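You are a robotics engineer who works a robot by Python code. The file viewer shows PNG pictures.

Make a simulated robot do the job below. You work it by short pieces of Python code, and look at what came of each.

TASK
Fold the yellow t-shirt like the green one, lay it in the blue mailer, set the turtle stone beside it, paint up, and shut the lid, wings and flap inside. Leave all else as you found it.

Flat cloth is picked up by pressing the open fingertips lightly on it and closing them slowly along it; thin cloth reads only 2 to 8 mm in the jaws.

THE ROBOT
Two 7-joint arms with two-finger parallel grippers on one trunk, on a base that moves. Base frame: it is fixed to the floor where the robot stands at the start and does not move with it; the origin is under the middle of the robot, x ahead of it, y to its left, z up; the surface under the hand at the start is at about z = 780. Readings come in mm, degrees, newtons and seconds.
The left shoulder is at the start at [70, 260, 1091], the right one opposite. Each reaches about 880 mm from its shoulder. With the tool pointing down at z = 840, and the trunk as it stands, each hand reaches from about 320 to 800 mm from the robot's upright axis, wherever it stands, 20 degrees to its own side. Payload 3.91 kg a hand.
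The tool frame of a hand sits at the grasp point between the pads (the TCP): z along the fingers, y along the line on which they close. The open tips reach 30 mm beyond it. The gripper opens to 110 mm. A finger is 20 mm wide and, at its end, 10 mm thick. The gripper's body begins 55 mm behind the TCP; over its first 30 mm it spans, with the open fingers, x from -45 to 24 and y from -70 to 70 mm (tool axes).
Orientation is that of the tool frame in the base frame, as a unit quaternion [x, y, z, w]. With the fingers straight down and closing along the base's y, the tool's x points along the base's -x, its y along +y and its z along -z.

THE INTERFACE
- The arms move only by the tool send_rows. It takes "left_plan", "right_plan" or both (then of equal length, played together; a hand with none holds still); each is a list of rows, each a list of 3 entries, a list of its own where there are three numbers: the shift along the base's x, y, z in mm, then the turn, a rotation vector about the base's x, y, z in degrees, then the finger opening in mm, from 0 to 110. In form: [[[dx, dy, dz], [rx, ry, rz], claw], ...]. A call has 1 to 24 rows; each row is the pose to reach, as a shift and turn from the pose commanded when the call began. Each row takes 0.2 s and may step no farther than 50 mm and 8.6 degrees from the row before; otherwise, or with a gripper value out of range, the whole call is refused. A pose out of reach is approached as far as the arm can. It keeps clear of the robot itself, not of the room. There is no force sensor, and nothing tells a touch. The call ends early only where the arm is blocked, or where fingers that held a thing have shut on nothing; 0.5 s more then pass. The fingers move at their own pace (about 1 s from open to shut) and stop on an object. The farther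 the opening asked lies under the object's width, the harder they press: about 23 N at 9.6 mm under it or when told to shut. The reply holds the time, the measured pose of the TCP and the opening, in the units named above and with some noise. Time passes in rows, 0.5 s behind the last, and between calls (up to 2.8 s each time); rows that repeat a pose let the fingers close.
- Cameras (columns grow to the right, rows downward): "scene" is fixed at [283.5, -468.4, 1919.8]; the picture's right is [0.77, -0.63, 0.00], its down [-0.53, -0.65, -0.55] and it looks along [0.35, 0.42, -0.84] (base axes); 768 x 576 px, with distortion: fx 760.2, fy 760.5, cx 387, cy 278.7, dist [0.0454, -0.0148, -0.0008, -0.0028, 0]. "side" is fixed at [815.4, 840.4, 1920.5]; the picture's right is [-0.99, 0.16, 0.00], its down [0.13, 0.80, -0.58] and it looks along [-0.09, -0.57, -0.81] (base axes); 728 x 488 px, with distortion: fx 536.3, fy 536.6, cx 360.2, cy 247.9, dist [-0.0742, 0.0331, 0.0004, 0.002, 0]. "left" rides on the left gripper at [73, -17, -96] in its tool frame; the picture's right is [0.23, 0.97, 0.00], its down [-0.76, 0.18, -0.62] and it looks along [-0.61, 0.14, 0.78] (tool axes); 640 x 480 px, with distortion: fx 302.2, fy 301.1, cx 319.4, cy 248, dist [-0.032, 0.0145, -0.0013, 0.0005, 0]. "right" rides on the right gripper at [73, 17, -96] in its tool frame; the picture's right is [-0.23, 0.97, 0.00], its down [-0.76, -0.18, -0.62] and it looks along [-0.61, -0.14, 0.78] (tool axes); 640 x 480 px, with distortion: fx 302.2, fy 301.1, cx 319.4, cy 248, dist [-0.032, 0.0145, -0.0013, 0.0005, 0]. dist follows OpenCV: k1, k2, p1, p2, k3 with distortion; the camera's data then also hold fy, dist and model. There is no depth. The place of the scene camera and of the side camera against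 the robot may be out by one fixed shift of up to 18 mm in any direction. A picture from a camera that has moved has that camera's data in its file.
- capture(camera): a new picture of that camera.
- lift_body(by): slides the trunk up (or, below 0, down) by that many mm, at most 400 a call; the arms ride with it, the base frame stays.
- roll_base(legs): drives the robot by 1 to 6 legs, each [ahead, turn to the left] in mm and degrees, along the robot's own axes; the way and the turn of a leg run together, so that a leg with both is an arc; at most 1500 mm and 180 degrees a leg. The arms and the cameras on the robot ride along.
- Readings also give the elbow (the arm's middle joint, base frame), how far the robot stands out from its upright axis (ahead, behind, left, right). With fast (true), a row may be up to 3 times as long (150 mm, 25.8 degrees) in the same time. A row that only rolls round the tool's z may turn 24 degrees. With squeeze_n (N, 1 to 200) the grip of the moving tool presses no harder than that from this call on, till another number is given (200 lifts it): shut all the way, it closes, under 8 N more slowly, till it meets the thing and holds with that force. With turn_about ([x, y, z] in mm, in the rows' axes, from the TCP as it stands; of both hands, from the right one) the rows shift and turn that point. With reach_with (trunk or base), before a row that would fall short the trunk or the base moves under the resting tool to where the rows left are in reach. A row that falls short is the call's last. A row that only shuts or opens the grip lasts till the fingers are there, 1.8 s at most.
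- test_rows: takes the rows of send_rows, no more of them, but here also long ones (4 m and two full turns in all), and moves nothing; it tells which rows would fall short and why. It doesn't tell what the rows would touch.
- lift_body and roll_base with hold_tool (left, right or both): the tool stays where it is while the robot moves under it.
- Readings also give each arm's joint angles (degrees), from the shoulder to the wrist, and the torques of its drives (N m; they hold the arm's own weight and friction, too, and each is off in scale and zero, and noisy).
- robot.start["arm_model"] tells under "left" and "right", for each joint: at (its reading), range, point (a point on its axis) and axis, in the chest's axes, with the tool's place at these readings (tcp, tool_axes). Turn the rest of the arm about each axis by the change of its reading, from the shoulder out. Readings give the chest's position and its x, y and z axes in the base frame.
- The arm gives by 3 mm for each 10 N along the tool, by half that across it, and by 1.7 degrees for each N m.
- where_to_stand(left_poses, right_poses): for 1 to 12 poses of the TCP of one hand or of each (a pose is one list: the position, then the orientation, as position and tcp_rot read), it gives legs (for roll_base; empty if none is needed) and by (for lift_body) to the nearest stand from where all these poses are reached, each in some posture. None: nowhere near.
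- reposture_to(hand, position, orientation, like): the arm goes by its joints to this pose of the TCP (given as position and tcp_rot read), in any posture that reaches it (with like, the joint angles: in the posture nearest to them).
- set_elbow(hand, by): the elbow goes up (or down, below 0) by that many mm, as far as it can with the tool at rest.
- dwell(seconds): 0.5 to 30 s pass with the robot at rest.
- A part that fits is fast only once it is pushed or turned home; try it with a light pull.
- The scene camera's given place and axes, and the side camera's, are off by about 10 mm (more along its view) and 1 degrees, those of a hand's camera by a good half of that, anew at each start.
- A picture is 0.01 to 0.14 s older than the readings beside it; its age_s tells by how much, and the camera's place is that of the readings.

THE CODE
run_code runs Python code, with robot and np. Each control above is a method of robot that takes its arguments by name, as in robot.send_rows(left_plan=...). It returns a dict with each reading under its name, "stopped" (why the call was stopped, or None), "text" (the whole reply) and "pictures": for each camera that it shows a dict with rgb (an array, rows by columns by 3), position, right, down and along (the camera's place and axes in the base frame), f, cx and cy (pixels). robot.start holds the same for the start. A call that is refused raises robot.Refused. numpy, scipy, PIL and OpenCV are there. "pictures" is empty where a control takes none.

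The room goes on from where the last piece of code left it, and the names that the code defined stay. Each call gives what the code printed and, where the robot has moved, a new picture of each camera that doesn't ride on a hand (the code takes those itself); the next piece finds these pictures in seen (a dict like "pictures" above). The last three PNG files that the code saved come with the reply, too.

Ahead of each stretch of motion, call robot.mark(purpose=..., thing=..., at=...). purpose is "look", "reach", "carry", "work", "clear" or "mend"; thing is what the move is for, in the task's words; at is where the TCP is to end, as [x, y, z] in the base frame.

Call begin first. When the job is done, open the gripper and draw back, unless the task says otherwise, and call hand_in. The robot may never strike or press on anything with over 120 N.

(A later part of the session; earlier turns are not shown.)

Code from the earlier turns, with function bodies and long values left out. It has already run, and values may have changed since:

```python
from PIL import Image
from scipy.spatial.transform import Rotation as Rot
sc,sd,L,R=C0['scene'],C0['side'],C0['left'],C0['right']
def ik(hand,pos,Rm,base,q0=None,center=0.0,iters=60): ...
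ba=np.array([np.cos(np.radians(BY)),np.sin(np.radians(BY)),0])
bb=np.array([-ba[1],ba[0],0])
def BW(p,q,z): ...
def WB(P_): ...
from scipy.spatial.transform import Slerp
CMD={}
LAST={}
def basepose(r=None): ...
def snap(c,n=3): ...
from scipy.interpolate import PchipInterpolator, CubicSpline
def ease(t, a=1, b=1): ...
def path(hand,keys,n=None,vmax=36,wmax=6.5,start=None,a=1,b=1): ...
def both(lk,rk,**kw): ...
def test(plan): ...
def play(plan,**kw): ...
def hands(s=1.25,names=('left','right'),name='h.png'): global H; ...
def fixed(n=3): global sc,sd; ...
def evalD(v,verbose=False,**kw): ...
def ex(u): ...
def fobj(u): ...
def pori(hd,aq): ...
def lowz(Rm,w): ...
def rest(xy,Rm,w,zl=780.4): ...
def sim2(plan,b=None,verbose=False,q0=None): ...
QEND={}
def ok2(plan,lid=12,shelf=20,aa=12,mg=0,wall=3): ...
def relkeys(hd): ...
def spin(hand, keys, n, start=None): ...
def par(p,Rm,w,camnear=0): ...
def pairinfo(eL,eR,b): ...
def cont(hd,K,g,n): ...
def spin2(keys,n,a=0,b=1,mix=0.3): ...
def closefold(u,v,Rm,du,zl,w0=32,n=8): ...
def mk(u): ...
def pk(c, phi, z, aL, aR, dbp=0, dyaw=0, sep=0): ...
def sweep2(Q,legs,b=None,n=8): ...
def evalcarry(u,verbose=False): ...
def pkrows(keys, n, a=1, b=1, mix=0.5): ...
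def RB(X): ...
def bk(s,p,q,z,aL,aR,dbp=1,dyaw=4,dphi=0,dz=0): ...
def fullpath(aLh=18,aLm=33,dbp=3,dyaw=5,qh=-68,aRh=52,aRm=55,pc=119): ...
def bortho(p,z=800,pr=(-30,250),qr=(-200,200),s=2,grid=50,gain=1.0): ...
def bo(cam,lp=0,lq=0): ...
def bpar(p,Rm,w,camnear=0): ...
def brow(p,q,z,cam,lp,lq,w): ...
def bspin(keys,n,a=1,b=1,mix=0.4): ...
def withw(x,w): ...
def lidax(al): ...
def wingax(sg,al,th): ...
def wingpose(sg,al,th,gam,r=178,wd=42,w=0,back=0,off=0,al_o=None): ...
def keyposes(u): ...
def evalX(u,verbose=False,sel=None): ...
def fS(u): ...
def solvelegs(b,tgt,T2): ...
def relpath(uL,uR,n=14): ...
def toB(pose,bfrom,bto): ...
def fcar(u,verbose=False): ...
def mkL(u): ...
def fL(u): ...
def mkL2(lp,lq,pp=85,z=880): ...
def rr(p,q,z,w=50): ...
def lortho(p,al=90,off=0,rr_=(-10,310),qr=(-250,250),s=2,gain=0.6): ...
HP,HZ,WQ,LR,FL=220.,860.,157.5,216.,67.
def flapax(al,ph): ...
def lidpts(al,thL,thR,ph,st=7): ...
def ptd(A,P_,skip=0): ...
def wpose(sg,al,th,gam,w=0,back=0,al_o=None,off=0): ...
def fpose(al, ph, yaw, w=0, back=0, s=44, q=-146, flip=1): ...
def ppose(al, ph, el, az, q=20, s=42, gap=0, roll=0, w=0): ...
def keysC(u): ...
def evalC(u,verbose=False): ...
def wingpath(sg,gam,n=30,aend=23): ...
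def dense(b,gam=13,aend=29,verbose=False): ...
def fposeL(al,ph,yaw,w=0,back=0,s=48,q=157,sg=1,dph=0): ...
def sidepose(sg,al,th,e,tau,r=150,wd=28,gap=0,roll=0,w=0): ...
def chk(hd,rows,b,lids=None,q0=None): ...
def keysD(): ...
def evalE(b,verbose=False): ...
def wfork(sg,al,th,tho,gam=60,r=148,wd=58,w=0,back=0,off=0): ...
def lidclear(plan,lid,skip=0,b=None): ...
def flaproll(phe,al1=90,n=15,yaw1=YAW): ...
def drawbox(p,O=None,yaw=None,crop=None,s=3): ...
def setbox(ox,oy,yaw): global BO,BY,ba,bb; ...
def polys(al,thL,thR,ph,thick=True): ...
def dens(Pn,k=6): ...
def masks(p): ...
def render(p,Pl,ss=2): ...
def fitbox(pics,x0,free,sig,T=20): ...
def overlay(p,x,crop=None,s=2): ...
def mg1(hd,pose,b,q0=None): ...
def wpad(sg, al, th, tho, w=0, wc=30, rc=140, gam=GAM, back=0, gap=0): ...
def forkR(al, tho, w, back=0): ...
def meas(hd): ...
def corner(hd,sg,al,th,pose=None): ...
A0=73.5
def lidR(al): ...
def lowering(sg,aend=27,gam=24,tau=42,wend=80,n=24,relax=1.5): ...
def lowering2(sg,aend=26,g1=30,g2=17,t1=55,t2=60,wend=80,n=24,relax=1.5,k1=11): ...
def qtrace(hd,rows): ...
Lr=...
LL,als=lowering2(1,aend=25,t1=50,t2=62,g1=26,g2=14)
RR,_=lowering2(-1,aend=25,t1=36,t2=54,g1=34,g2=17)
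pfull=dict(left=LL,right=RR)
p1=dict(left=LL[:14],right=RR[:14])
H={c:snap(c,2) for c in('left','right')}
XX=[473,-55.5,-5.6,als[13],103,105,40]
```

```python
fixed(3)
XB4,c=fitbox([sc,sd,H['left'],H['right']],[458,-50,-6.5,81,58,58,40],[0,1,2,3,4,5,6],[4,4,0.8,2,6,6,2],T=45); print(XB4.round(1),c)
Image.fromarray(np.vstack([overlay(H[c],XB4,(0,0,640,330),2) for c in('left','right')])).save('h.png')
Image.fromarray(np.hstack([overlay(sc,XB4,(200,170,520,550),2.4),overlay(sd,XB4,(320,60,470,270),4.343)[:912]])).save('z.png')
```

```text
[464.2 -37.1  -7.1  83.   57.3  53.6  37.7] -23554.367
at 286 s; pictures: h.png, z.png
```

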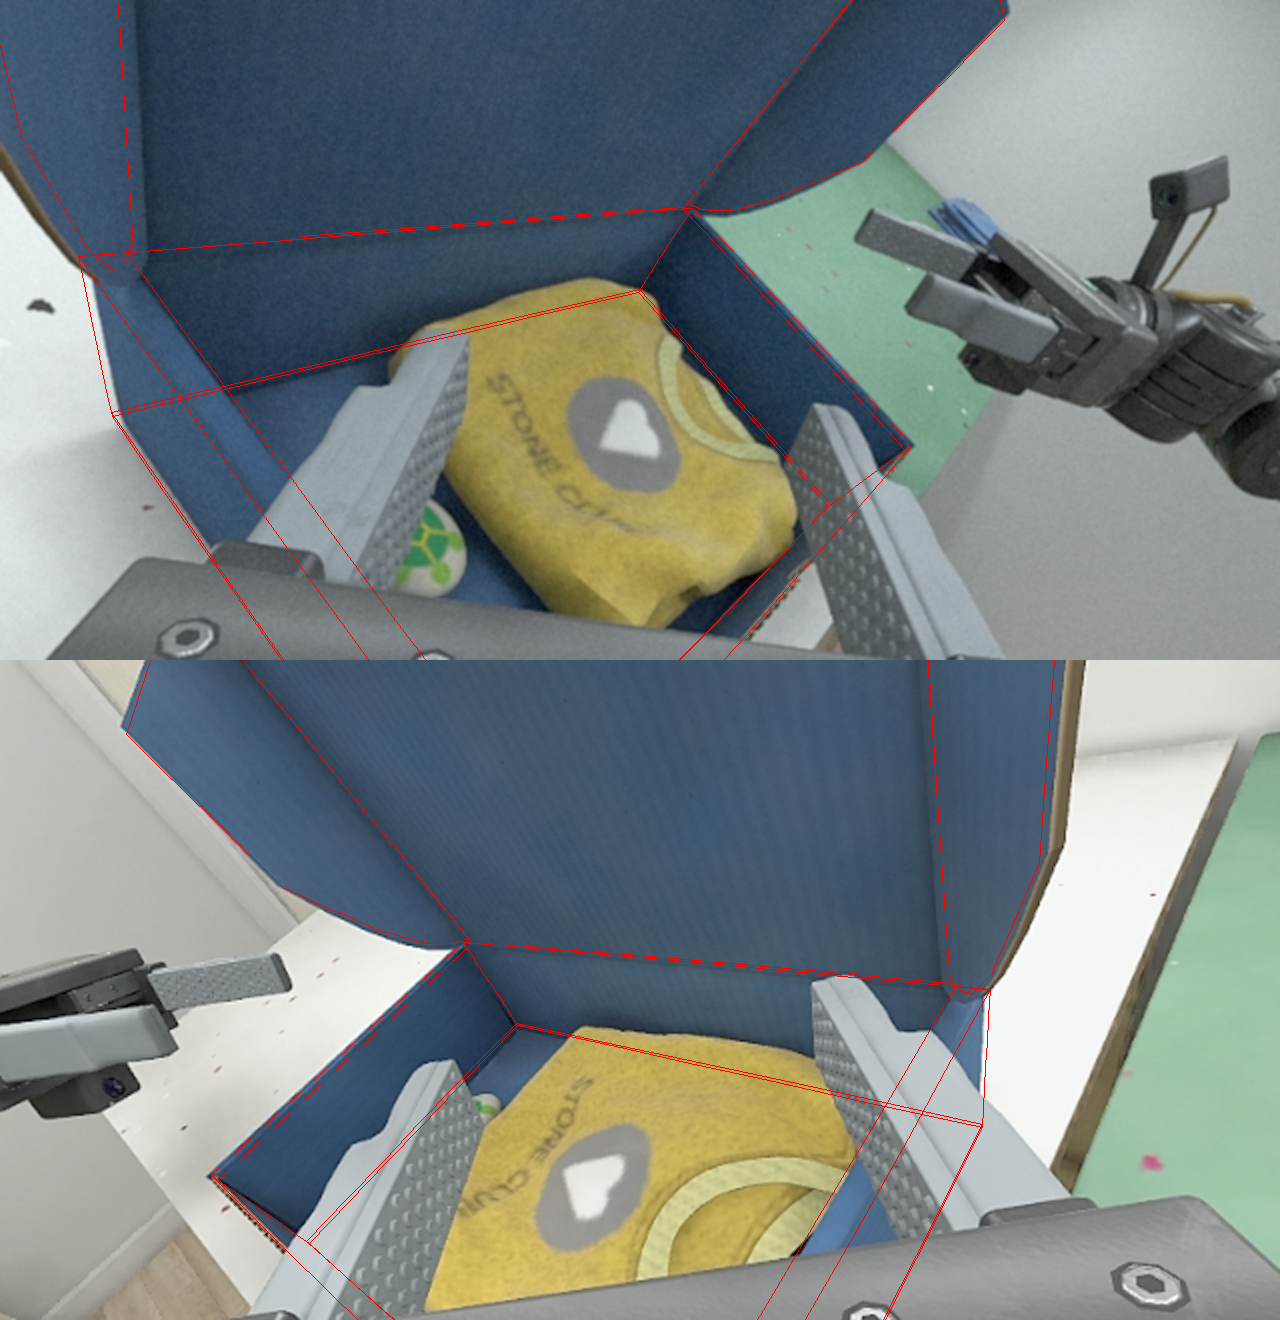

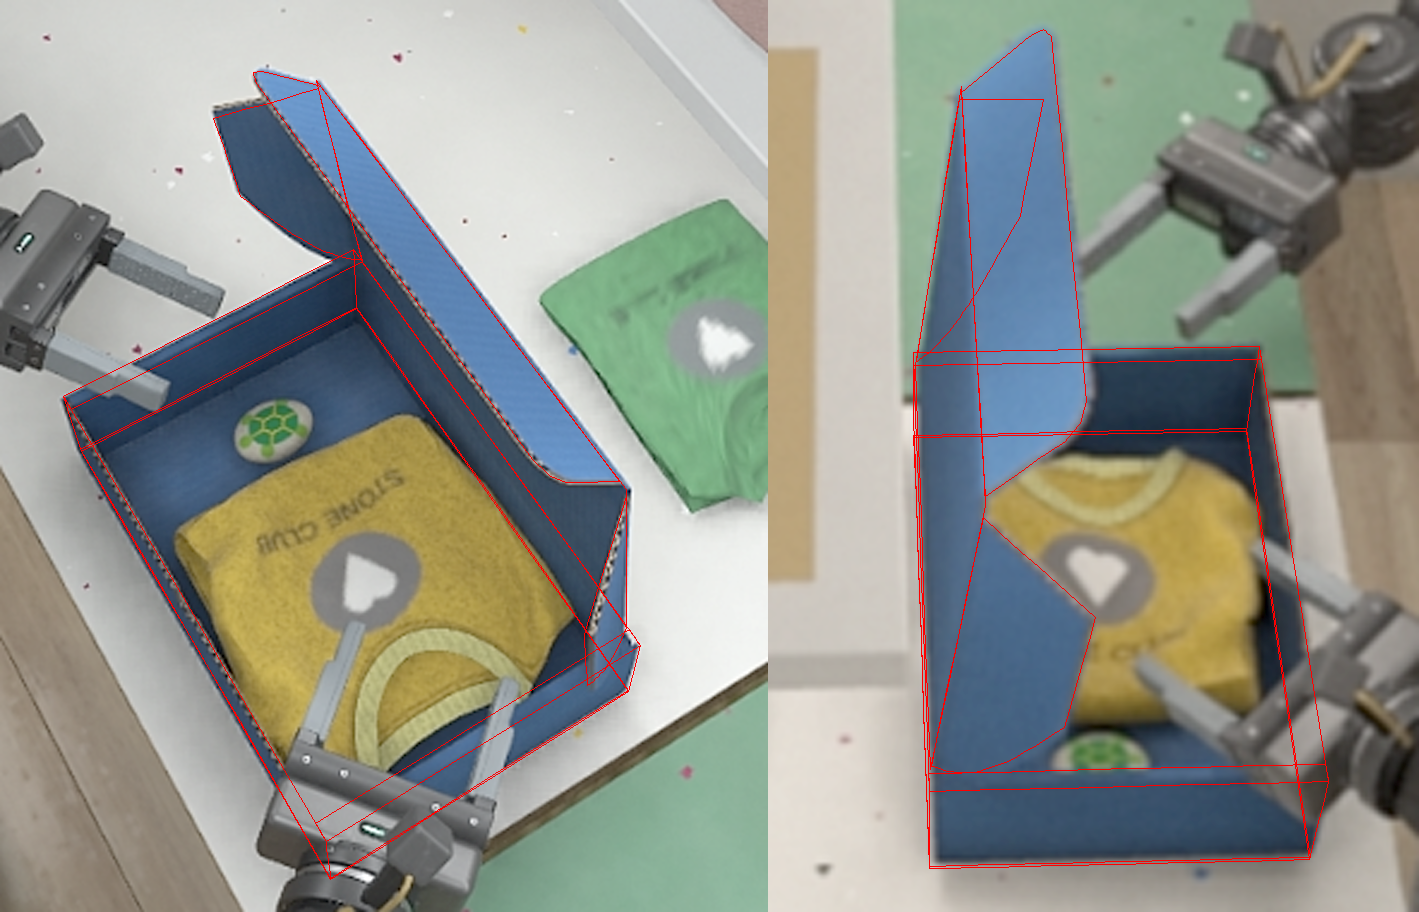

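```python
setbox(464.0,-37.8,-7.1)
Image.fromarray(np.vstack([np.hstack([bortho(sc,797,gain=.7),bortho(sd,797,gain=.7)]),np.hstack([bortho(H['left'],797,gain=.7),bortho(H['right'],797,gain=.7)])])).save('z.png')
```

```text
at 286 s; pictures: z.png
```

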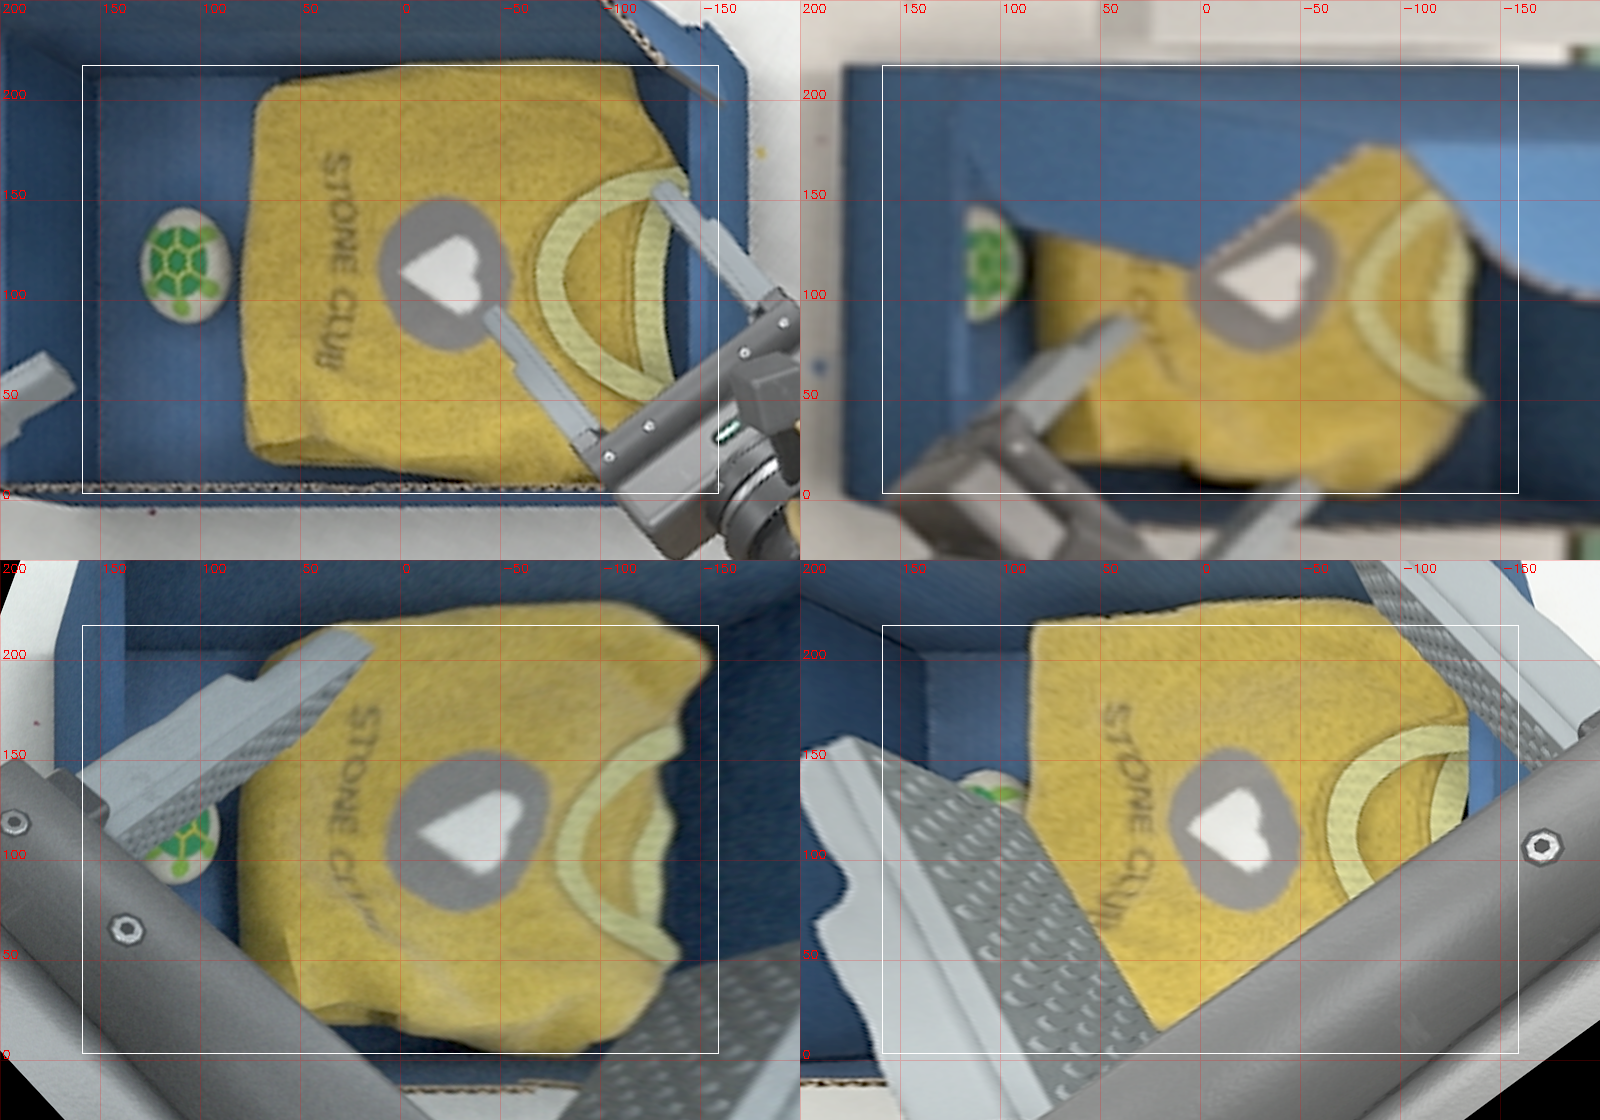

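```python
def vblock(sg,al,th,gam,tau,w,rc,dc,out=0,back=0,al_o=None):
    r_,d_=lidax(al); g,t=np.radians([gam,tau]); ro,do=lidax(al if al_o is None else al_o)
    e=np.cos(g)*ro+np.sin(g)*do; z=-(np.cos(t)*e+np.sin(t)*sg*bb); x=np.sin(g)*ro-np.cos(g)*do; c=np.sin(t)*e-np.cos(t)*sg*bb
    _,w_,n_=wingax(sg,al,th); C_=BW(HP,sg*WQ,HZ)+rc*r_+dc*d_
    h=max((C_+k*10*x-BW(HP,sg*WQ,HZ))@n_ for k in(-1,1))+1.5      # how far the deeper corner is inside the wing's outer face
    C_=C_+sg*bb*(h/abs(n_@bb)+out)
    return (C_+w/2*c-(30+back)*z,np.c_[x,np.cross(z,x),z],float(w))
def f2info(sg,al,pose):
    p,R_,w=pose; r_,d_=lidax(al); s=-np.sign(R_[:,1]@bb)*sg; out=[]
    for k in(-1,1):
        P_=p+30*R_[:,2]+k*10*R_[:,0]+s*w/2*R_[:,1]-BW(HP,0,HZ); out.append([P_@r_,P_@d_,P_@bb*sg])
    return np.round(out,1)
b=basepose()
for gam in(-12,-25,-40):
    for tau in(35,45,55,65):
        print(gam,tau,'L',[mg1('left',vblock(1,al,57 if al>65 else 98,gam,tau,95,160,36,back=25*(al>80)),b) for al in(83,72,62,45,25)],'R',[mg1('right',vblock(-1,al,55 if i==0 else 98,gam,tau,95,160,36,back=30*(i==0)),b) for i,al in enumerate((63,63,45,25))])
```

```text
-12 35 L [22, 28, 29, 30, 19] R [13, 21, 30, 25]
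-12 45 L [30, 33, 35, 31, 16] R [9, 24, 34, 31]
-12 55 L [35, 39, 43, 28, 15] R [10, 28, 39, 39]
-12 65 L [42, 48, 44, 28, 17] R [17, 30, 44, 48]
-25 35 L [13, 27, 29, 30, 24] R [-26, 3, 23, 31]
-25 45 L [21, 31, 33, 36, 21] R [3, 6, 26, 38]
-25 55 L [31, 37, 40, 36, 20] R [8, 12, 30, 45]
-25 65 L [38, 45, 49, 34, 21] R [6, 20, 36, 48]
-40 35 L [-28, 20, 24, 30, 31] R [-11, -37, 19, 28]
-40 45 L [-5, 29, 31, 35, 29] R [-14, 4, 22, 32]
-40 55 L [16, 34, 37, 43, 27] R [-18, 9, 25, 37]
-40 65 L [28, 40, 45, 42, 26] R [-19, 8, 28, 43]
at 286 s; pictures: none, as the robot has not moved
```

```python
fixed(); hands()
Image.fromarray(sc['rgb']).save('sc.png'); Image.fromarray(sd['rgb']).save('sd.png')
print(LAST['text'])
```

```text
t: 286.1
left_position: [535.9, 90.3, 942.9]
left_tcp_rot: [0.724, -0.287, 0.489, 0.394]
left_gripper_width: 79.8
left_joint angles: [103.8, 22.0, -112.1, 122.6, -0.6, -49.9, -54.8]
left_joint torques: [20.46, 0.73, 9.35, -0.66, 1.61, -0.28, -0.33]
left_elbow: [524.0, 532.0, 1094.0]
right_position: [514.6, -199.2, 939.9]
right_tcp_rot: [0.745, 0.17, 0.6, -0.237]
right_gripper_width: 79.9
right_joint angles: [90.3, 75.1, -97.5, 108.2, -3.7, 15.0, -86.2]
right_joint torques: [16.32, -0.35, 11.85, 0.19, 2.65, 0.15, 0.07]
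right_elbow: [60.0, -375.0, 1015.0]
left joints allow a turn about the tool's z of: [130.0, -240.0]
right joints allow a turn about the tool's z of: [260.0, -90.0]
trunk travel left (down, up): [-529.0, 411.0]
robot x, y, heading: [20.5, 273.1, -14.1]
stands out: [650.0, 280.0, 450.0, 690.0]
chest position: [20.6, 271.6, 1018.8]
chest axes: [[0.9695, -0.2451, -0.0001], [0.2451, 0.9695, 0.0004], [0.0, -0.0004, 1.0]]
at 286 s; pictures: h.png, sc.png, sd.png
```

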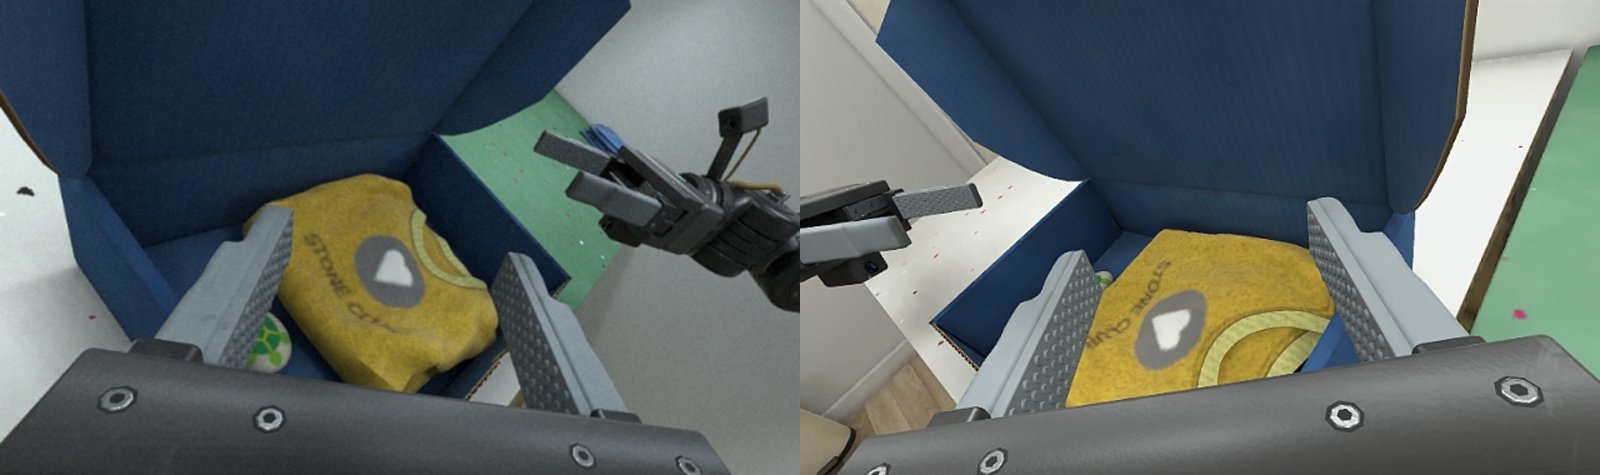

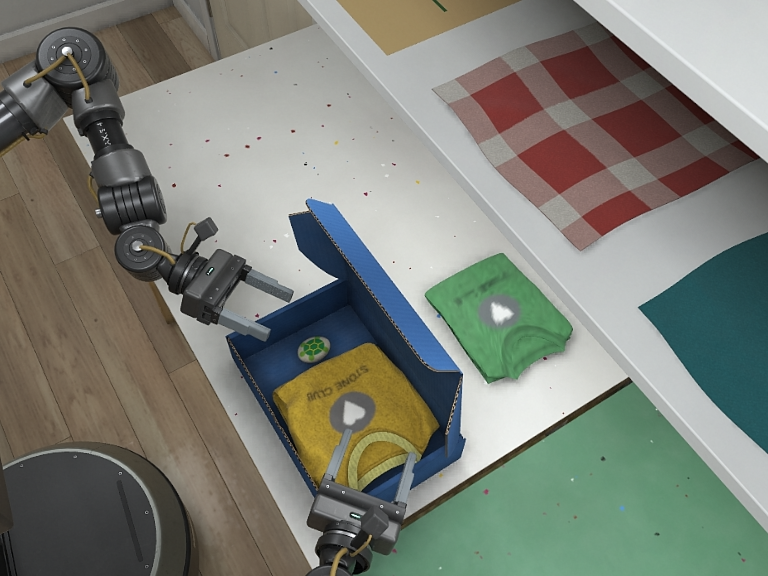

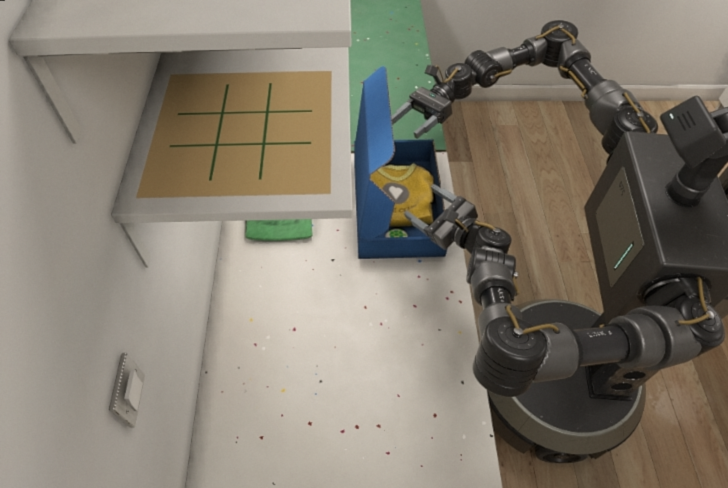

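```python
X=np.array([464.0,-37.8,-7.1,83,57,54,38.]); setbox(*X[:3])
a=overlay(sc,X,(200,170,500,520),2); b_=overlay(sd,X,(300,40,500,273),3)
Image.fromarray(np.hstack([a[:699],b_[:699]])).save('ov.png')
Image.fromarray(np.hstack([overlay(H['left'],X,(0,0,640,380),1.25),overlay(H['right'],X,(0,0,640,380),1.25)])).save('ov2.png')
def f2gap(sg,al,ph,pose):
    f=f2info(sg,al,pose); t=np.radians(ph)
    return np.round([( (r-LR)*np.sin(t)-d*np.cos(t)-1.5, (r-LR)*np.cos(t)+d*np.sin(t), q) for r,d,q in f],1)
for gam in(-8,-12,-16,-20):
  for tau in (55,60,65):
    for w,rc,dc in((95,165,33),(100,165,33),(90,170,33)):
        P_=vblock(1,60,98,gam,tau,w,rc,dc); print(gam,tau,w,rc,dc,f2gap(1,60,38,P_).tolist())
```

```text
-8 55 95 165 33 [[-9.9, 41.4, 101.3], [4.0, 27.0, 101.3]]
-8 55 100 165 33 [[-6.9, 44.2, 98.4], [6.9, 29.8, 98.4]]
-8 55 90 170 33 [[-9.7, 42.5, 104.1], [4.2, 28.1, 104.1]]
-8 60 95 165 33 [[-6.7, 44.5, 108.3], [7.3, 30.1, 108.3]]
-8 60 100 165 33 [[-3.5, 47.5, 105.8], [10.4, 33.1, 105.8]]
-8 60 90 170 33 [[-6.7, 45.5, 110.8], [7.2, 31.0, 110.8]]
-8 65 95 165 33 [[-3.9, 47.2, 115.6], [10.0, 32.8, 115.6]]
-8 65 100 165 33 [[-0.7, 50.3, 113.5], [13.3, 35.9, 113.5]]
-8 65 90 170 33 [[-4.1, 48.0, 117.7], [9.8, 33.5, 117.7]]
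-12 55 95 165 33 [[-5.7, 37.8, 101.3], [7.1, 22.4, 101.3]]
-12 55 100 165 33 [[-2.6, 40.5, 98.4], [10.2, 25.1, 98.4]]
-12 55 90 170 33 [[-5.8, 39.2, 104.1], [7.1, 23.8, 104.1]]
-12 60 95 165 33 [[-2.3, 40.7, 108.3], [10.6, 25.3, 108.3]]
-12 60 100 165 33 [[1.0, 43.5, 105.8], [13.9, 28.1, 105.8]]
-12 60 90 170 33 [[-2.6, 41.8, 110.8], [10.3, 26.5, 110.8]]
-12 65 95 165 33 [[0.6, 43.1, 115.6], [13.5, 27.8, 115.6]]
-12 65 100 165 33 [[4.1, 46.0, 113.5], [17.0, 30.8, 113.5]]
-12 65 90 170 33 [[0.3, 44.2, 117.7], [13.1, 28.9, 117.7]]
-16 55 95 165 33 [[-1.8, 34.0, 101.2], [9.9, 17.7, 101.2]]
-16 55 100 165 33 [[1.5, 36.3, 98.4], [13.3, 20.2, 98.4]]
-16 55 90 170 33 [[-2.1, 35.5, 104.1], [9.7, 19.3, 104.1]]
-16 60 95 165 33 [[1.8, 36.5, 108.2], [13.5, 20.4, 108.2]]
-16 60 100 165 33 [[5.3, 39.1, 105.7], [17.1, 22.9, 105.7]]
-16 60 90 170 33 [[1.4, 38.0, 110.7], [13.1, 21.8, 110.7]]
-16 65 95 165 33 [[4.8, 38.8, 115.6], [16.6, 22.7, 115.6]]
-16 65 100 165 33 [[8.6, 41.5, 113.5], [20.3, 25.3, 113.5]]
-16 65 90 170 33 [[4.3, 40.1, 117.7], [16.1, 24.0, 117.7]]
-20 55 95 165 33 [[1.7, 29.8, 101.2], [12.4, 12.9, 101.2]]
-20 55 100 165 33 [[5.3, 32.0, 98.3], [15.9, 15.1, 98.3]]
-20 55 90 170 33 [[1.4, 31.6, 104.1], [12.0, 14.7, 104.1]]
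-20 60 95 165 33 [[5.5, 32.2, 108.2], [16.1, 15.3, 108.2]]
-20 60 100 165 33 [[9.2, 34.5, 105.7], [19.9, 17.6, 105.7]]
-20 60 90 170 33 [[5.0, 33.9, 110.7], [15.6, 16.8, 110.7]]
-20 65 95 165 33 [[8.8, 34.2, 115.5], [19.4, 17.3, 115.5]]
-20 65 100 165 33 [[12.7, 36.6, 113.4], [23.2, 19.6, 113.4]]
-20 65 90 170 33 [[8.1, 35.8, 117.7], [18.6, 18.8, 117.7]]
at 286 s; pictures: ov.png, ov2.png
```

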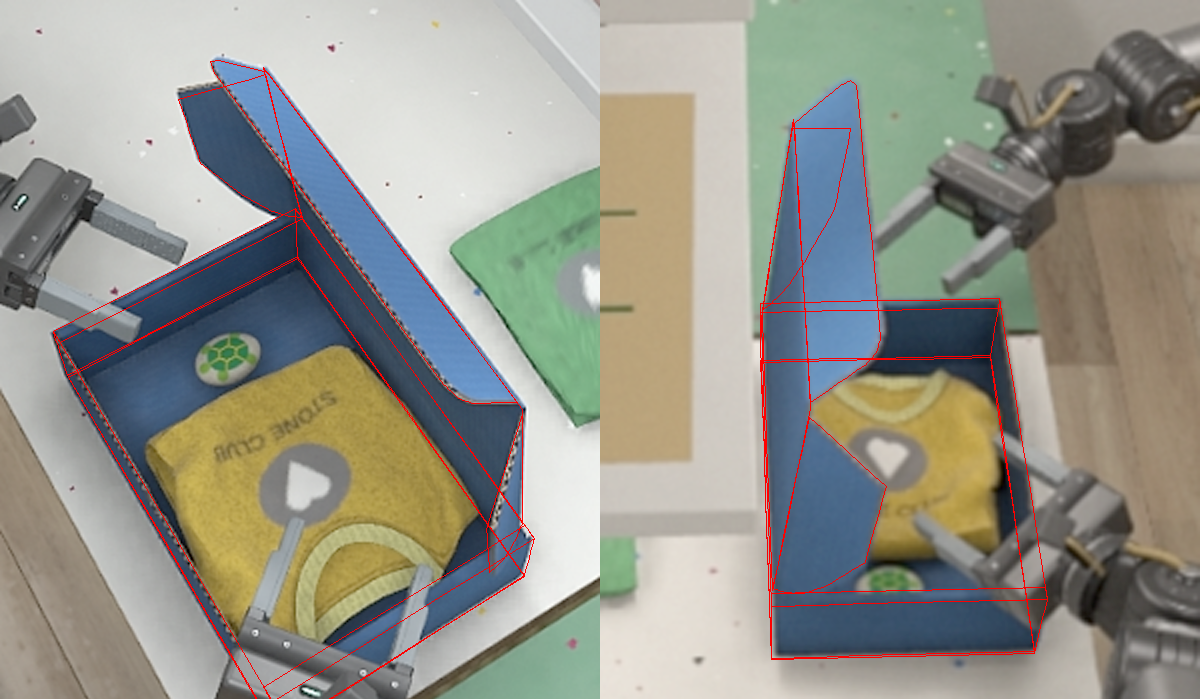

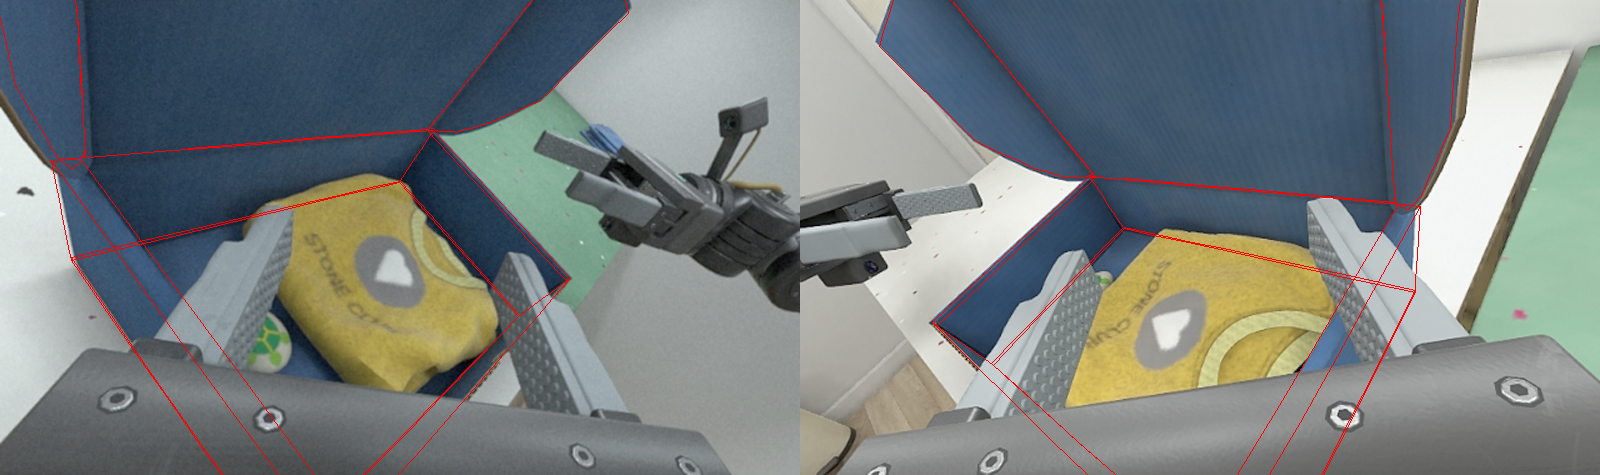

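```python
VB=dict(gam=-13.5,tau=60,w=95,rc=165,dc=33)
def vb(sg,al,th,out=0,**k):
    d=dict(VB); d.update(k); return vblock(sg,al,th,d['gam'],d['tau'],d['w'],d['rc'],d['dc'],out=out,back=d.get('back',0),al_o=d.get('al_o'))
b=basepose()
for hd,sg,al in(('left',1,86),('right',-1,66)):
    P_=vb(sg,al,56,45); print(hd,WB(CMD[hd][0]).round(0),WB(P_[0]).round(0),np.degrees(Rot.from_matrix(P_[1]@CMD[hd][1].T).magnitude()).round(0),mg1(hd,P_,b,LAST[hd+'_joint angles']))
    print(' axes now',[np.round([v@ba,v@bb,v[2]],2) for v in CMD[hd][1].T]); print(' axes tgt',[np.round([v@ba,v@bb,v[2]],2) for v in P_[1].T])
for al in(86,75,66,63,55,45,35,25,20):
    print(al,[[mg1(hd,vb(sg,al,th,o),b,LAST[hd+'_joint angles']) for th,o in((56,45),(56,20),(56,0),(98,0))] for hd,sg in(('left',1),('right',-1))])
print(f2gap(1,70,38,vb(1,70,58,1)), f2gap(-1,63,38,vb(-1,66,55,1)), f2gap(-1,63,38,vb(-1,63,98,0)))
```

```text
left [ 56. 136. 943.] [ 185.  235. 1078.] 79.0 46
 axes now [array([0.4, 0. , 0.9]), array([-0.7, -0.6,  0.3]), array([ 0.6, -0.8, -0.2])]
 axes tgt [array([ 1. ,  0. , -0.2]), array([ 0.1, -0.5,  0.8]), array([-0.1, -0.9, -0.5])]
right [  71. -154.  940.] [ 113. -235. 1053.] 69.0 13
 axes now [array([ 0.2, -0. ,  1. ]), array([ 0.6, -0.8, -0.1]), array([ 0.7,  0.7, -0.2])]
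 axes tgt [array([ 1. , -0. ,  0.2]), array([ 0.2, -0.5, -0.8]), array([ 0.1,  0.9, -0.5])]
86 [[46, 44, 42, 37], [-60, -48, -41, -30]]
75 [[48, 49, 49, 45], [-17, -6, 3, 14]]
66 [[46, 47, 49, 48], [13, 13, 15, 21]]
63 [[42, 44, 45, 48], [12, 14, 18, 26]]
55 [[33, 34, 35, 38], [17, 25, 28, 29]]
45 [[23, 24, 25, 28], [28, 30, 32, 36]]
35 [[15, 16, 18, 21], [35, 39, 42, 46]]
25 [[9, 11, 13, 16], [49, 53, 49, 43]]
20 [[8, 10, 11, 14], [52, 50, 47, 42]]
[[ -0.7  39.1 139.5]
 [ 11.7  23.6 139.5]] [[ 10.1  31.8 142.7]
 [ 21.6  15.6 142.7]] [[ -0.7  39.1 108.2]
 [ 11.7  23.6 108.2]]
at 286 s; pictures: none, as the robot has not moved
```

```python
def slerp(R0,R1,t): return Slerp([0,1],Rot.from_matrix([R0,R1]))(t).as_matrix()
PL=vb(1,87,57,32); PR=vb(-1,67,54,32)
lk=[(BW(75,215,995),slerp(CMD['left'][1],PL[1],.4),90),(BW(140,240,1055),slerp(CMD['left'][1],PL[1],.8),95),PL]
rk=[(BW(70,-200,985),slerp(CMD['right'][1],PR[1],.4),90),(BW(92,-222,1030),slerp(CMD['right'][1],PR[1],.8),95),PR]
plan=both(lk,rk)
print(ok2(plan,lid=-99)); print(lidclear(plan,(83,57,54,38)))
print(WB(PL[0]),WB(PR[0]))
s=sim2(plan,verbose=True)
```

```text
{'left': {'n': 17, 'step': [17.5, 5.9], 'margin': 19, 'j7': (-50, -2), 'lid': 20, 'wall': 60, 'shelf': 63, 'tab': 133}, 'right': {'n': 17, 'step': [10.4, 5.1], 'margin': 10, 'j7': (-83, -40), 'lid': 83, 'wall': 58, 'shelf': 143, 'tab': 127}, 'aa': 193}
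True
{'left': {'panel': (31, 16), 'flap': (23, 15), 'wl': (37, 16), 'wr': (298, 0)}, 'right': {'panel': (76, 16), 'flap': (45, 16), 'wl': (296, 0), 'wr': (30, 16)}}
[ 188.6  221.3 1078.2] [ 115.9 -224.6 1054.4]
left [537.  99. 947.] [ 104.   24. -110.  123.   -5.  -47.  -50.] 0.0 [108.  60. 274.] [ 522.  544. 1096.]
left [539. 110. 952.] [ 105.   26. -108.  124.  -10.  -44.  -44.] 0.0 [108.  62. 280.] [ 519.  559. 1101.]
left [542. 123. 959.] [ 106.   29. -106.  124.  -15.  -40.  -38.] 0.0 [108.  66. 282.] [ 515.  575. 1108.]
left [546. 135. 966.] [ 108.   31. -104.  124.  -19.  -34.  -33.] 0.0 [108.  72. 271.] [ 510.  592. 1114.]
left [551. 148. 975.] [ 109.   34. -103.  123.  -22.  -27.  -27.] 0.0 [107.  81. 258.] [ 504.  607. 1119.]
left [557. 158. 984.] [ 110.   36. -101.  122.  -25.  -20.  -23.] 0.0 [105.  90. 245.] [ 499.  620. 1123.]
left [564. 166. 994.] [110.  37. -99. 119. -27. -13. -18.] 0.0 [102.  99. 232.] [ 495.  629. 1126.]
left [ 572.  170. 1004.] [111.  38. -97. 115. -29.  -5. -15.] 0.0 [ 99. 108. 219.] [ 493.  633. 1128.]
left [ 583.  175. 1016.] [111.  38. -95. 111. -31.   3. -11.] 0.0 [ 93. 117. 206.] [ 492.  634. 1130.]
left [ 596.  179. 1027.] [111.  37. -94. 105. -33.  11.  -9.] 0.0 [ 87. 127. 186.] [ 492.  632. 1131.]
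left [ 609.  181. 1038.] [111.  36. -93.  99. -34.  18.  -7.] 0.0 [ 80. 137. 164.] [ 494.  626. 1133.]
left [ 622.  183. 1048.] [111.  35. -92.  93. -36.  25.  -5.] 0.0 [ 73. 146. 141.] [ 496.  617. 1134.]
left [ 635.  183. 1057.] [111.  33. -91.  87. -38.  32.  -4.] 0.0 [ 66. 153. 120.] [ 499.  605. 1136.]
left [ 648.  179. 1064.] [111.  31. -91.  80. -40.  38.  -3.] 0.0 [ 57. 158. 103.] [ 503.  589. 1139.]
left [ 659.  172. 1070.] [111.  27. -92.  73. -41.  43.  -3.] 0.0 [ 46. 161.  88.] [ 506.  568. 1142.]
left [ 670.  165. 1075.] [111.  24. -93.  66. -42.  48.  -3.] 0.0 [ 32. 163.  74.] [ 508.  547. 1145.]
left [ 679.  158. 1078.] [111.  21. -94.  60. -43.  53.  -3.] 0.0 [ 20. 165.  63.] [ 508.  528. 1148.]
right [ 514. -204.  943.] [ 91.  75. -96. 107.  -7.  17. -84.] 0.0 [ 94.  58. 310.] [  60. -376. 1017.]
right [ 512. -210.  948.] [ 92.  75. -95. 106. -11.  20. -82.] 0.0 [ 95.  67. 302.] [  60. -376. 1021.]
right [ 511. -217.  954.] [ 93.  75. -93. 104. -15.  23. -79.] 0.0 [ 96.  71. 293.] [  61. -376. 1024.]
right [ 510. -224.  961.] [ 95.  74. -92. 101. -20.  27. -77.] 0.0 [ 97.  76. 282.] [  65. -375. 1029.]
right [ 509. -231.  968.] [ 97.  73. -91.  98. -26.  31. -74.] 0.0 [ 98.  82. 271.] [  71. -375. 1035.]
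right [ 509. -238.  976.] [ 99.  72. -91.  94. -31.  35. -73.] 0.0 [ 98.  88. 259.] [  79. -373. 1042.]
right [ 509. -244.  984.] [102.  70. -91.  90. -37.  39. -72.] 0.0 [100.  94. 248.] [  91. -371. 1050.]
right [ 509. -250.  992.] [104.  68. -91.  85. -43.  44. -72.] 0.0 [101. 100. 237.] [ 105. -367. 1061.]
right [ 512. -255. 1000.] [107.  64. -93.  79. -50.  49. -72.] 0.0 [101. 105. 226.] [ 122. -361. 1074.]
right [ 515. -260. 1008.] [111.  60. -97.  72. -55.  55. -74.] 0.0 [100. 111. 215.] [ 143. -352. 1091.]
right [ 520. -264. 1016.] [ 115.   56. -104.   65.  -59.   62.  -76.] 0.0 [ 98. 117. 206.] [ 165. -338. 1112.]
right [ 524. -267. 1024.] [ 118.   50. -113.   57.  -60.   71.  -77.] 0.0 [ 97. 122. 198.] [ 189. -321. 1133.]
right [ 529. -270. 1031.] [ 121.   45. -124.   50.  -58.   81.  -75.] 0.0 [ 95. 127. 192.] [ 210. -302. 1149.]
right [ 534. -272. 1038.] [ 121.   41. -131.   45.  -51.   90.  -69.] 0.0 [ 93. 132. 179.] [ 228. -288. 1156.]
right [ 541. -273. 1045.] [ 120.   39. -135.   41.  -43.   96.  -60.] 0.1 [ 90. 137. 165.] [ 241. -278. 1156.]
right [ 546. -274. 1050.] [ 119.   37. -136.   37.  -34.  100.  -50.] 0.1 [ 87. 141. 153.] [ 251. -273. 1150.]
right [ 551. -275. 1054.] [ 117.   36. -136.   34.  -25.  103.  -40.] 0.1 [ 84. 144. 143.] [ 259. -270. 1142.]
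[193. 210. 229. 248. 268. 285. 300. 312. 323. 334. 344. 351. 357. 358. 355. 351. 348.]
at 286 s; pictures: scene, side
```

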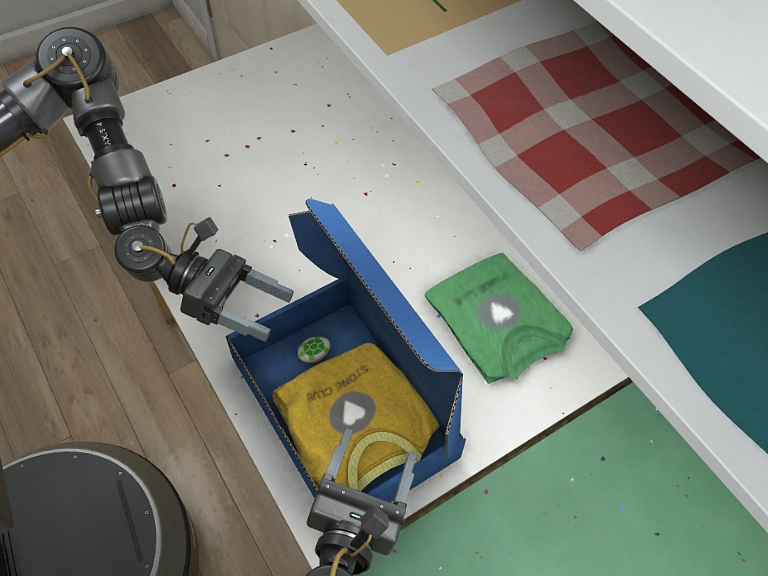

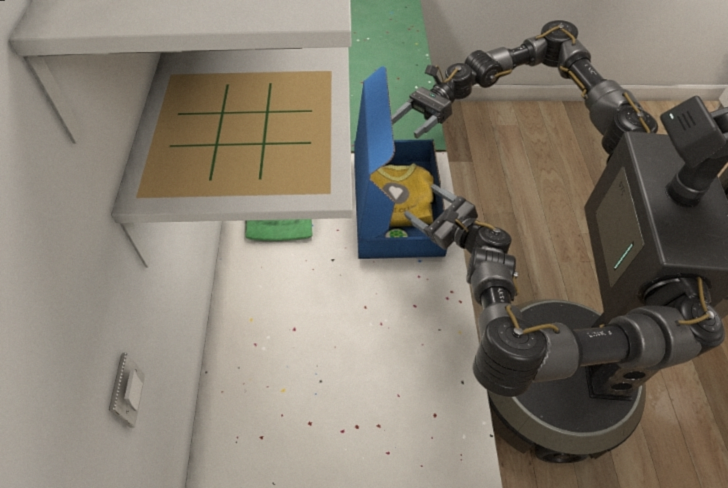

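```python
PL=vb(1,87,57,28); PR=vb(-1,65,54,24)
lk=[(BW(80,205,995),slerp(CMD['left'][1],PL[1],.4),90),(BW(145,232,1055),slerp(CMD['left'][1],PL[1],.8),95),PL]
rk=[(BW(72,-192,985),slerp(CMD['right'][1],PR[1],.4),90),(BW(92,-210,1028),slerp(CMD['right'][1],PR[1],.8),95),PR]
plan=both(lk,rk)
lc=lidclear(plan,(83,57,54,38)); print(lc)
if ok2(plan,lid=-99) and min(v[0] for h in lc.values() for v in h.values())>12:
    robot.mark(purpose='mend',thing='lid and wings of the blue mailer',at=PL[0].round(0).tolist())
    r=play(plan,squeeze_n=200)
    fixed(); hands()
    Image.fromarray(np.hstack([overlay(H['left'],X,(0,0,640,380),1.25),overlay(H['right'],X,(0,0,640,380),1.25)])).save('h.png')
    print(LAST['left_joint angles'],LAST['right_joint angles'],LAST['chest position'])
```

```text
{'left': {'panel': (29, 15), 'flap': (18, 14), 'wl': (31, 9), 'wr': (296, 0)}, 'right': {'panel': (82, 16), 'flap': (50, 16), 'wl': (295, 0), 'wr': (27, 16)}}
{'left': {'n': 17, 'step': [17.6, 5.9], 'margin': 20, 'j7': (-50, -3), 'lid': 17, 'wall': 60, 'shelf': 63, 'tab': 133}, 'right': {'n': 17, 'step': [9.5, 5.0], 'margin': 11, 'j7': (-84, -50), 'lid': 88, 'wall': 57, 'shelf': 153, 'tab': 128}, 'aa': 190}
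t 289.9 stopped None base [  20.7  271.9  -14.2 1018.8]
left [ 677.8  155.2 1078.3] dev [-0.2  0.7  0.1] [ 0.2  0.1 -0. ] w 94.8 q [ 114.   22. -104.   63.  -27.   55.    9.] elb [503.0, 535.1, 1162.0] tq [25.57, -0.43, 8.41, -2.36, 1.48, -0.07, -0.34]
right [ 545.5 -265.3 1050.9] dev [-0.1  1.   0.3] [-0.  -0.1 -0. ] w 95.9 q [ 119.   35. -138.   35.  -44.  103.  -60.] elb [261.0, -262.0, 1153.0] tq [26.96, -4.8, 5.33, -4.71, 0.61, 0.5, 0.02]
[114.4, 21.8, -104.5, 63.1, -26.6, 55.1, 9.1] [118.7, 34.7, -138.4, 35.4, -43.5, 102.6, -59.5] [20.7, 271.9, 1018.8]
at 290 s; pictures: scene, side, h.png
```

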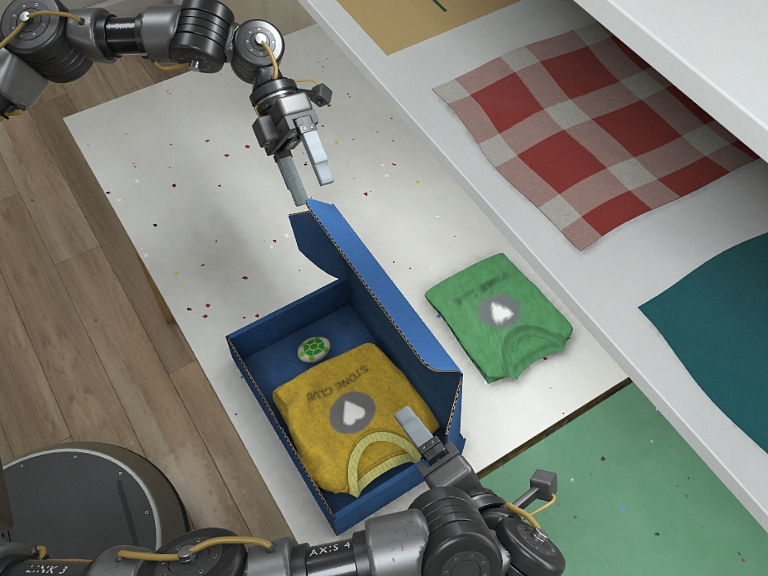

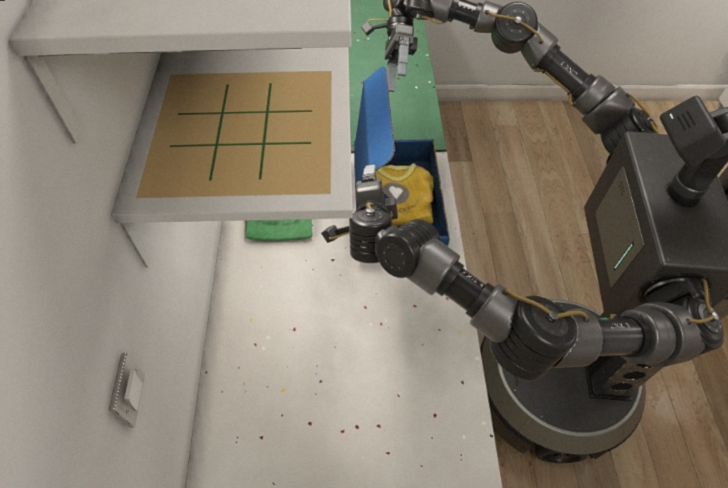

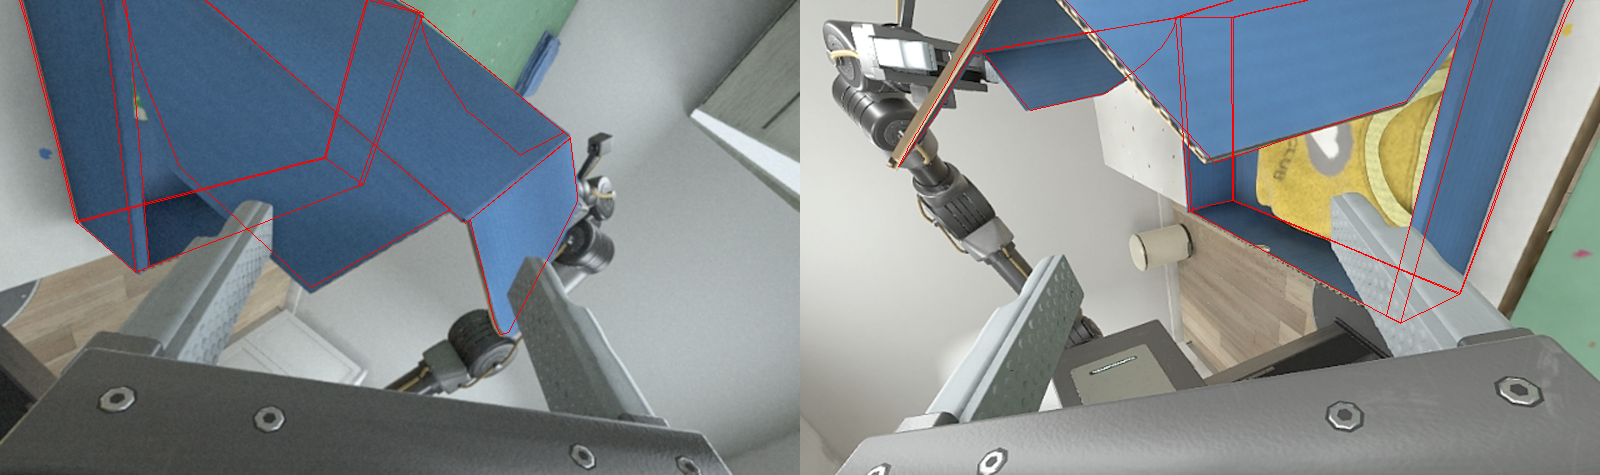

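```python
lk=[vb(1,85.5,57,6),vb(1,82,57,1)]+[vb(1,al,57,1) for al in(78,74,70,66,62)]
plan=dict(left=path('left',lk,vmax=11,wmax=3))
print(len(plan['left']))
print(lidclear(dict(right=[CMD['right']]*4),[(a,57,54,40) for a in(75,70,65,61)]))
if ok2(plan,lid=-99):
    robot.mark(purpose='work',thing='lid of the blue mailer',at=lk[-1][0].round(0).tolist())
    r=play(plan)
    fixed(); hands()
    X,c=fitbox([H['left'],H['right'],sc],[464,-37.8,-7.1,63,57,54,41],[0,1,2,3,4,5,6],np.array([2,2,.5,2,3,3,3.]),T=25); print(X.round(1),c)
    Image.fromarray(np.hstack([overlay(H['left'],X,(0,0,640,380),1.25),overlay(H['right'],X,(0,0,640,380),1.25)])).save('h.png')
```

```text
14
{'right': {'panel': (29, 3), 'flap': (9, 1), 'wl': (321, 3), 'wr': (16, 0)}}
{'left': {'n': 14, 'step': [10.2, 2.6], 'margin': 43, 'j7': (-3, 8), 'lid': 15, 'wall': 125, 'shelf': 73, 'tab': 210}, 'aa': 297}
t 293.1 stopped None base [  20.5  271.9  -14.2 1018.4]
left [ 586.1  139.4 1046.3] dev [0.  0.7 1.8] [0.  0.4 0.1] w 95.4 q [ 118.   31. -105.  100.  -20.   18.    1.] elb [488.0, 596.0, 1171.0] tq [20.07, -1.49, 8.1, -1.74, 1.07, 0.26, -0.44]
right [ 545.2 -265.5 1050.8] dev [-0.4  0.8  0.2] [ 0.1 -0.1 -0.1] w 95.9 q [ 119.   35. -138.   35.  -44.  103.  -60.] elb [261.0, -262.0, 1153.0] tq [27.96, -5.36, 4.68, -4.85, 0.68, 0.48, -0.01]
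[452.2 -38.2  -4.9  67.7  60.   55.8  53.2] -17481.205
at 293 s; pictures: scene, side, h.png
```

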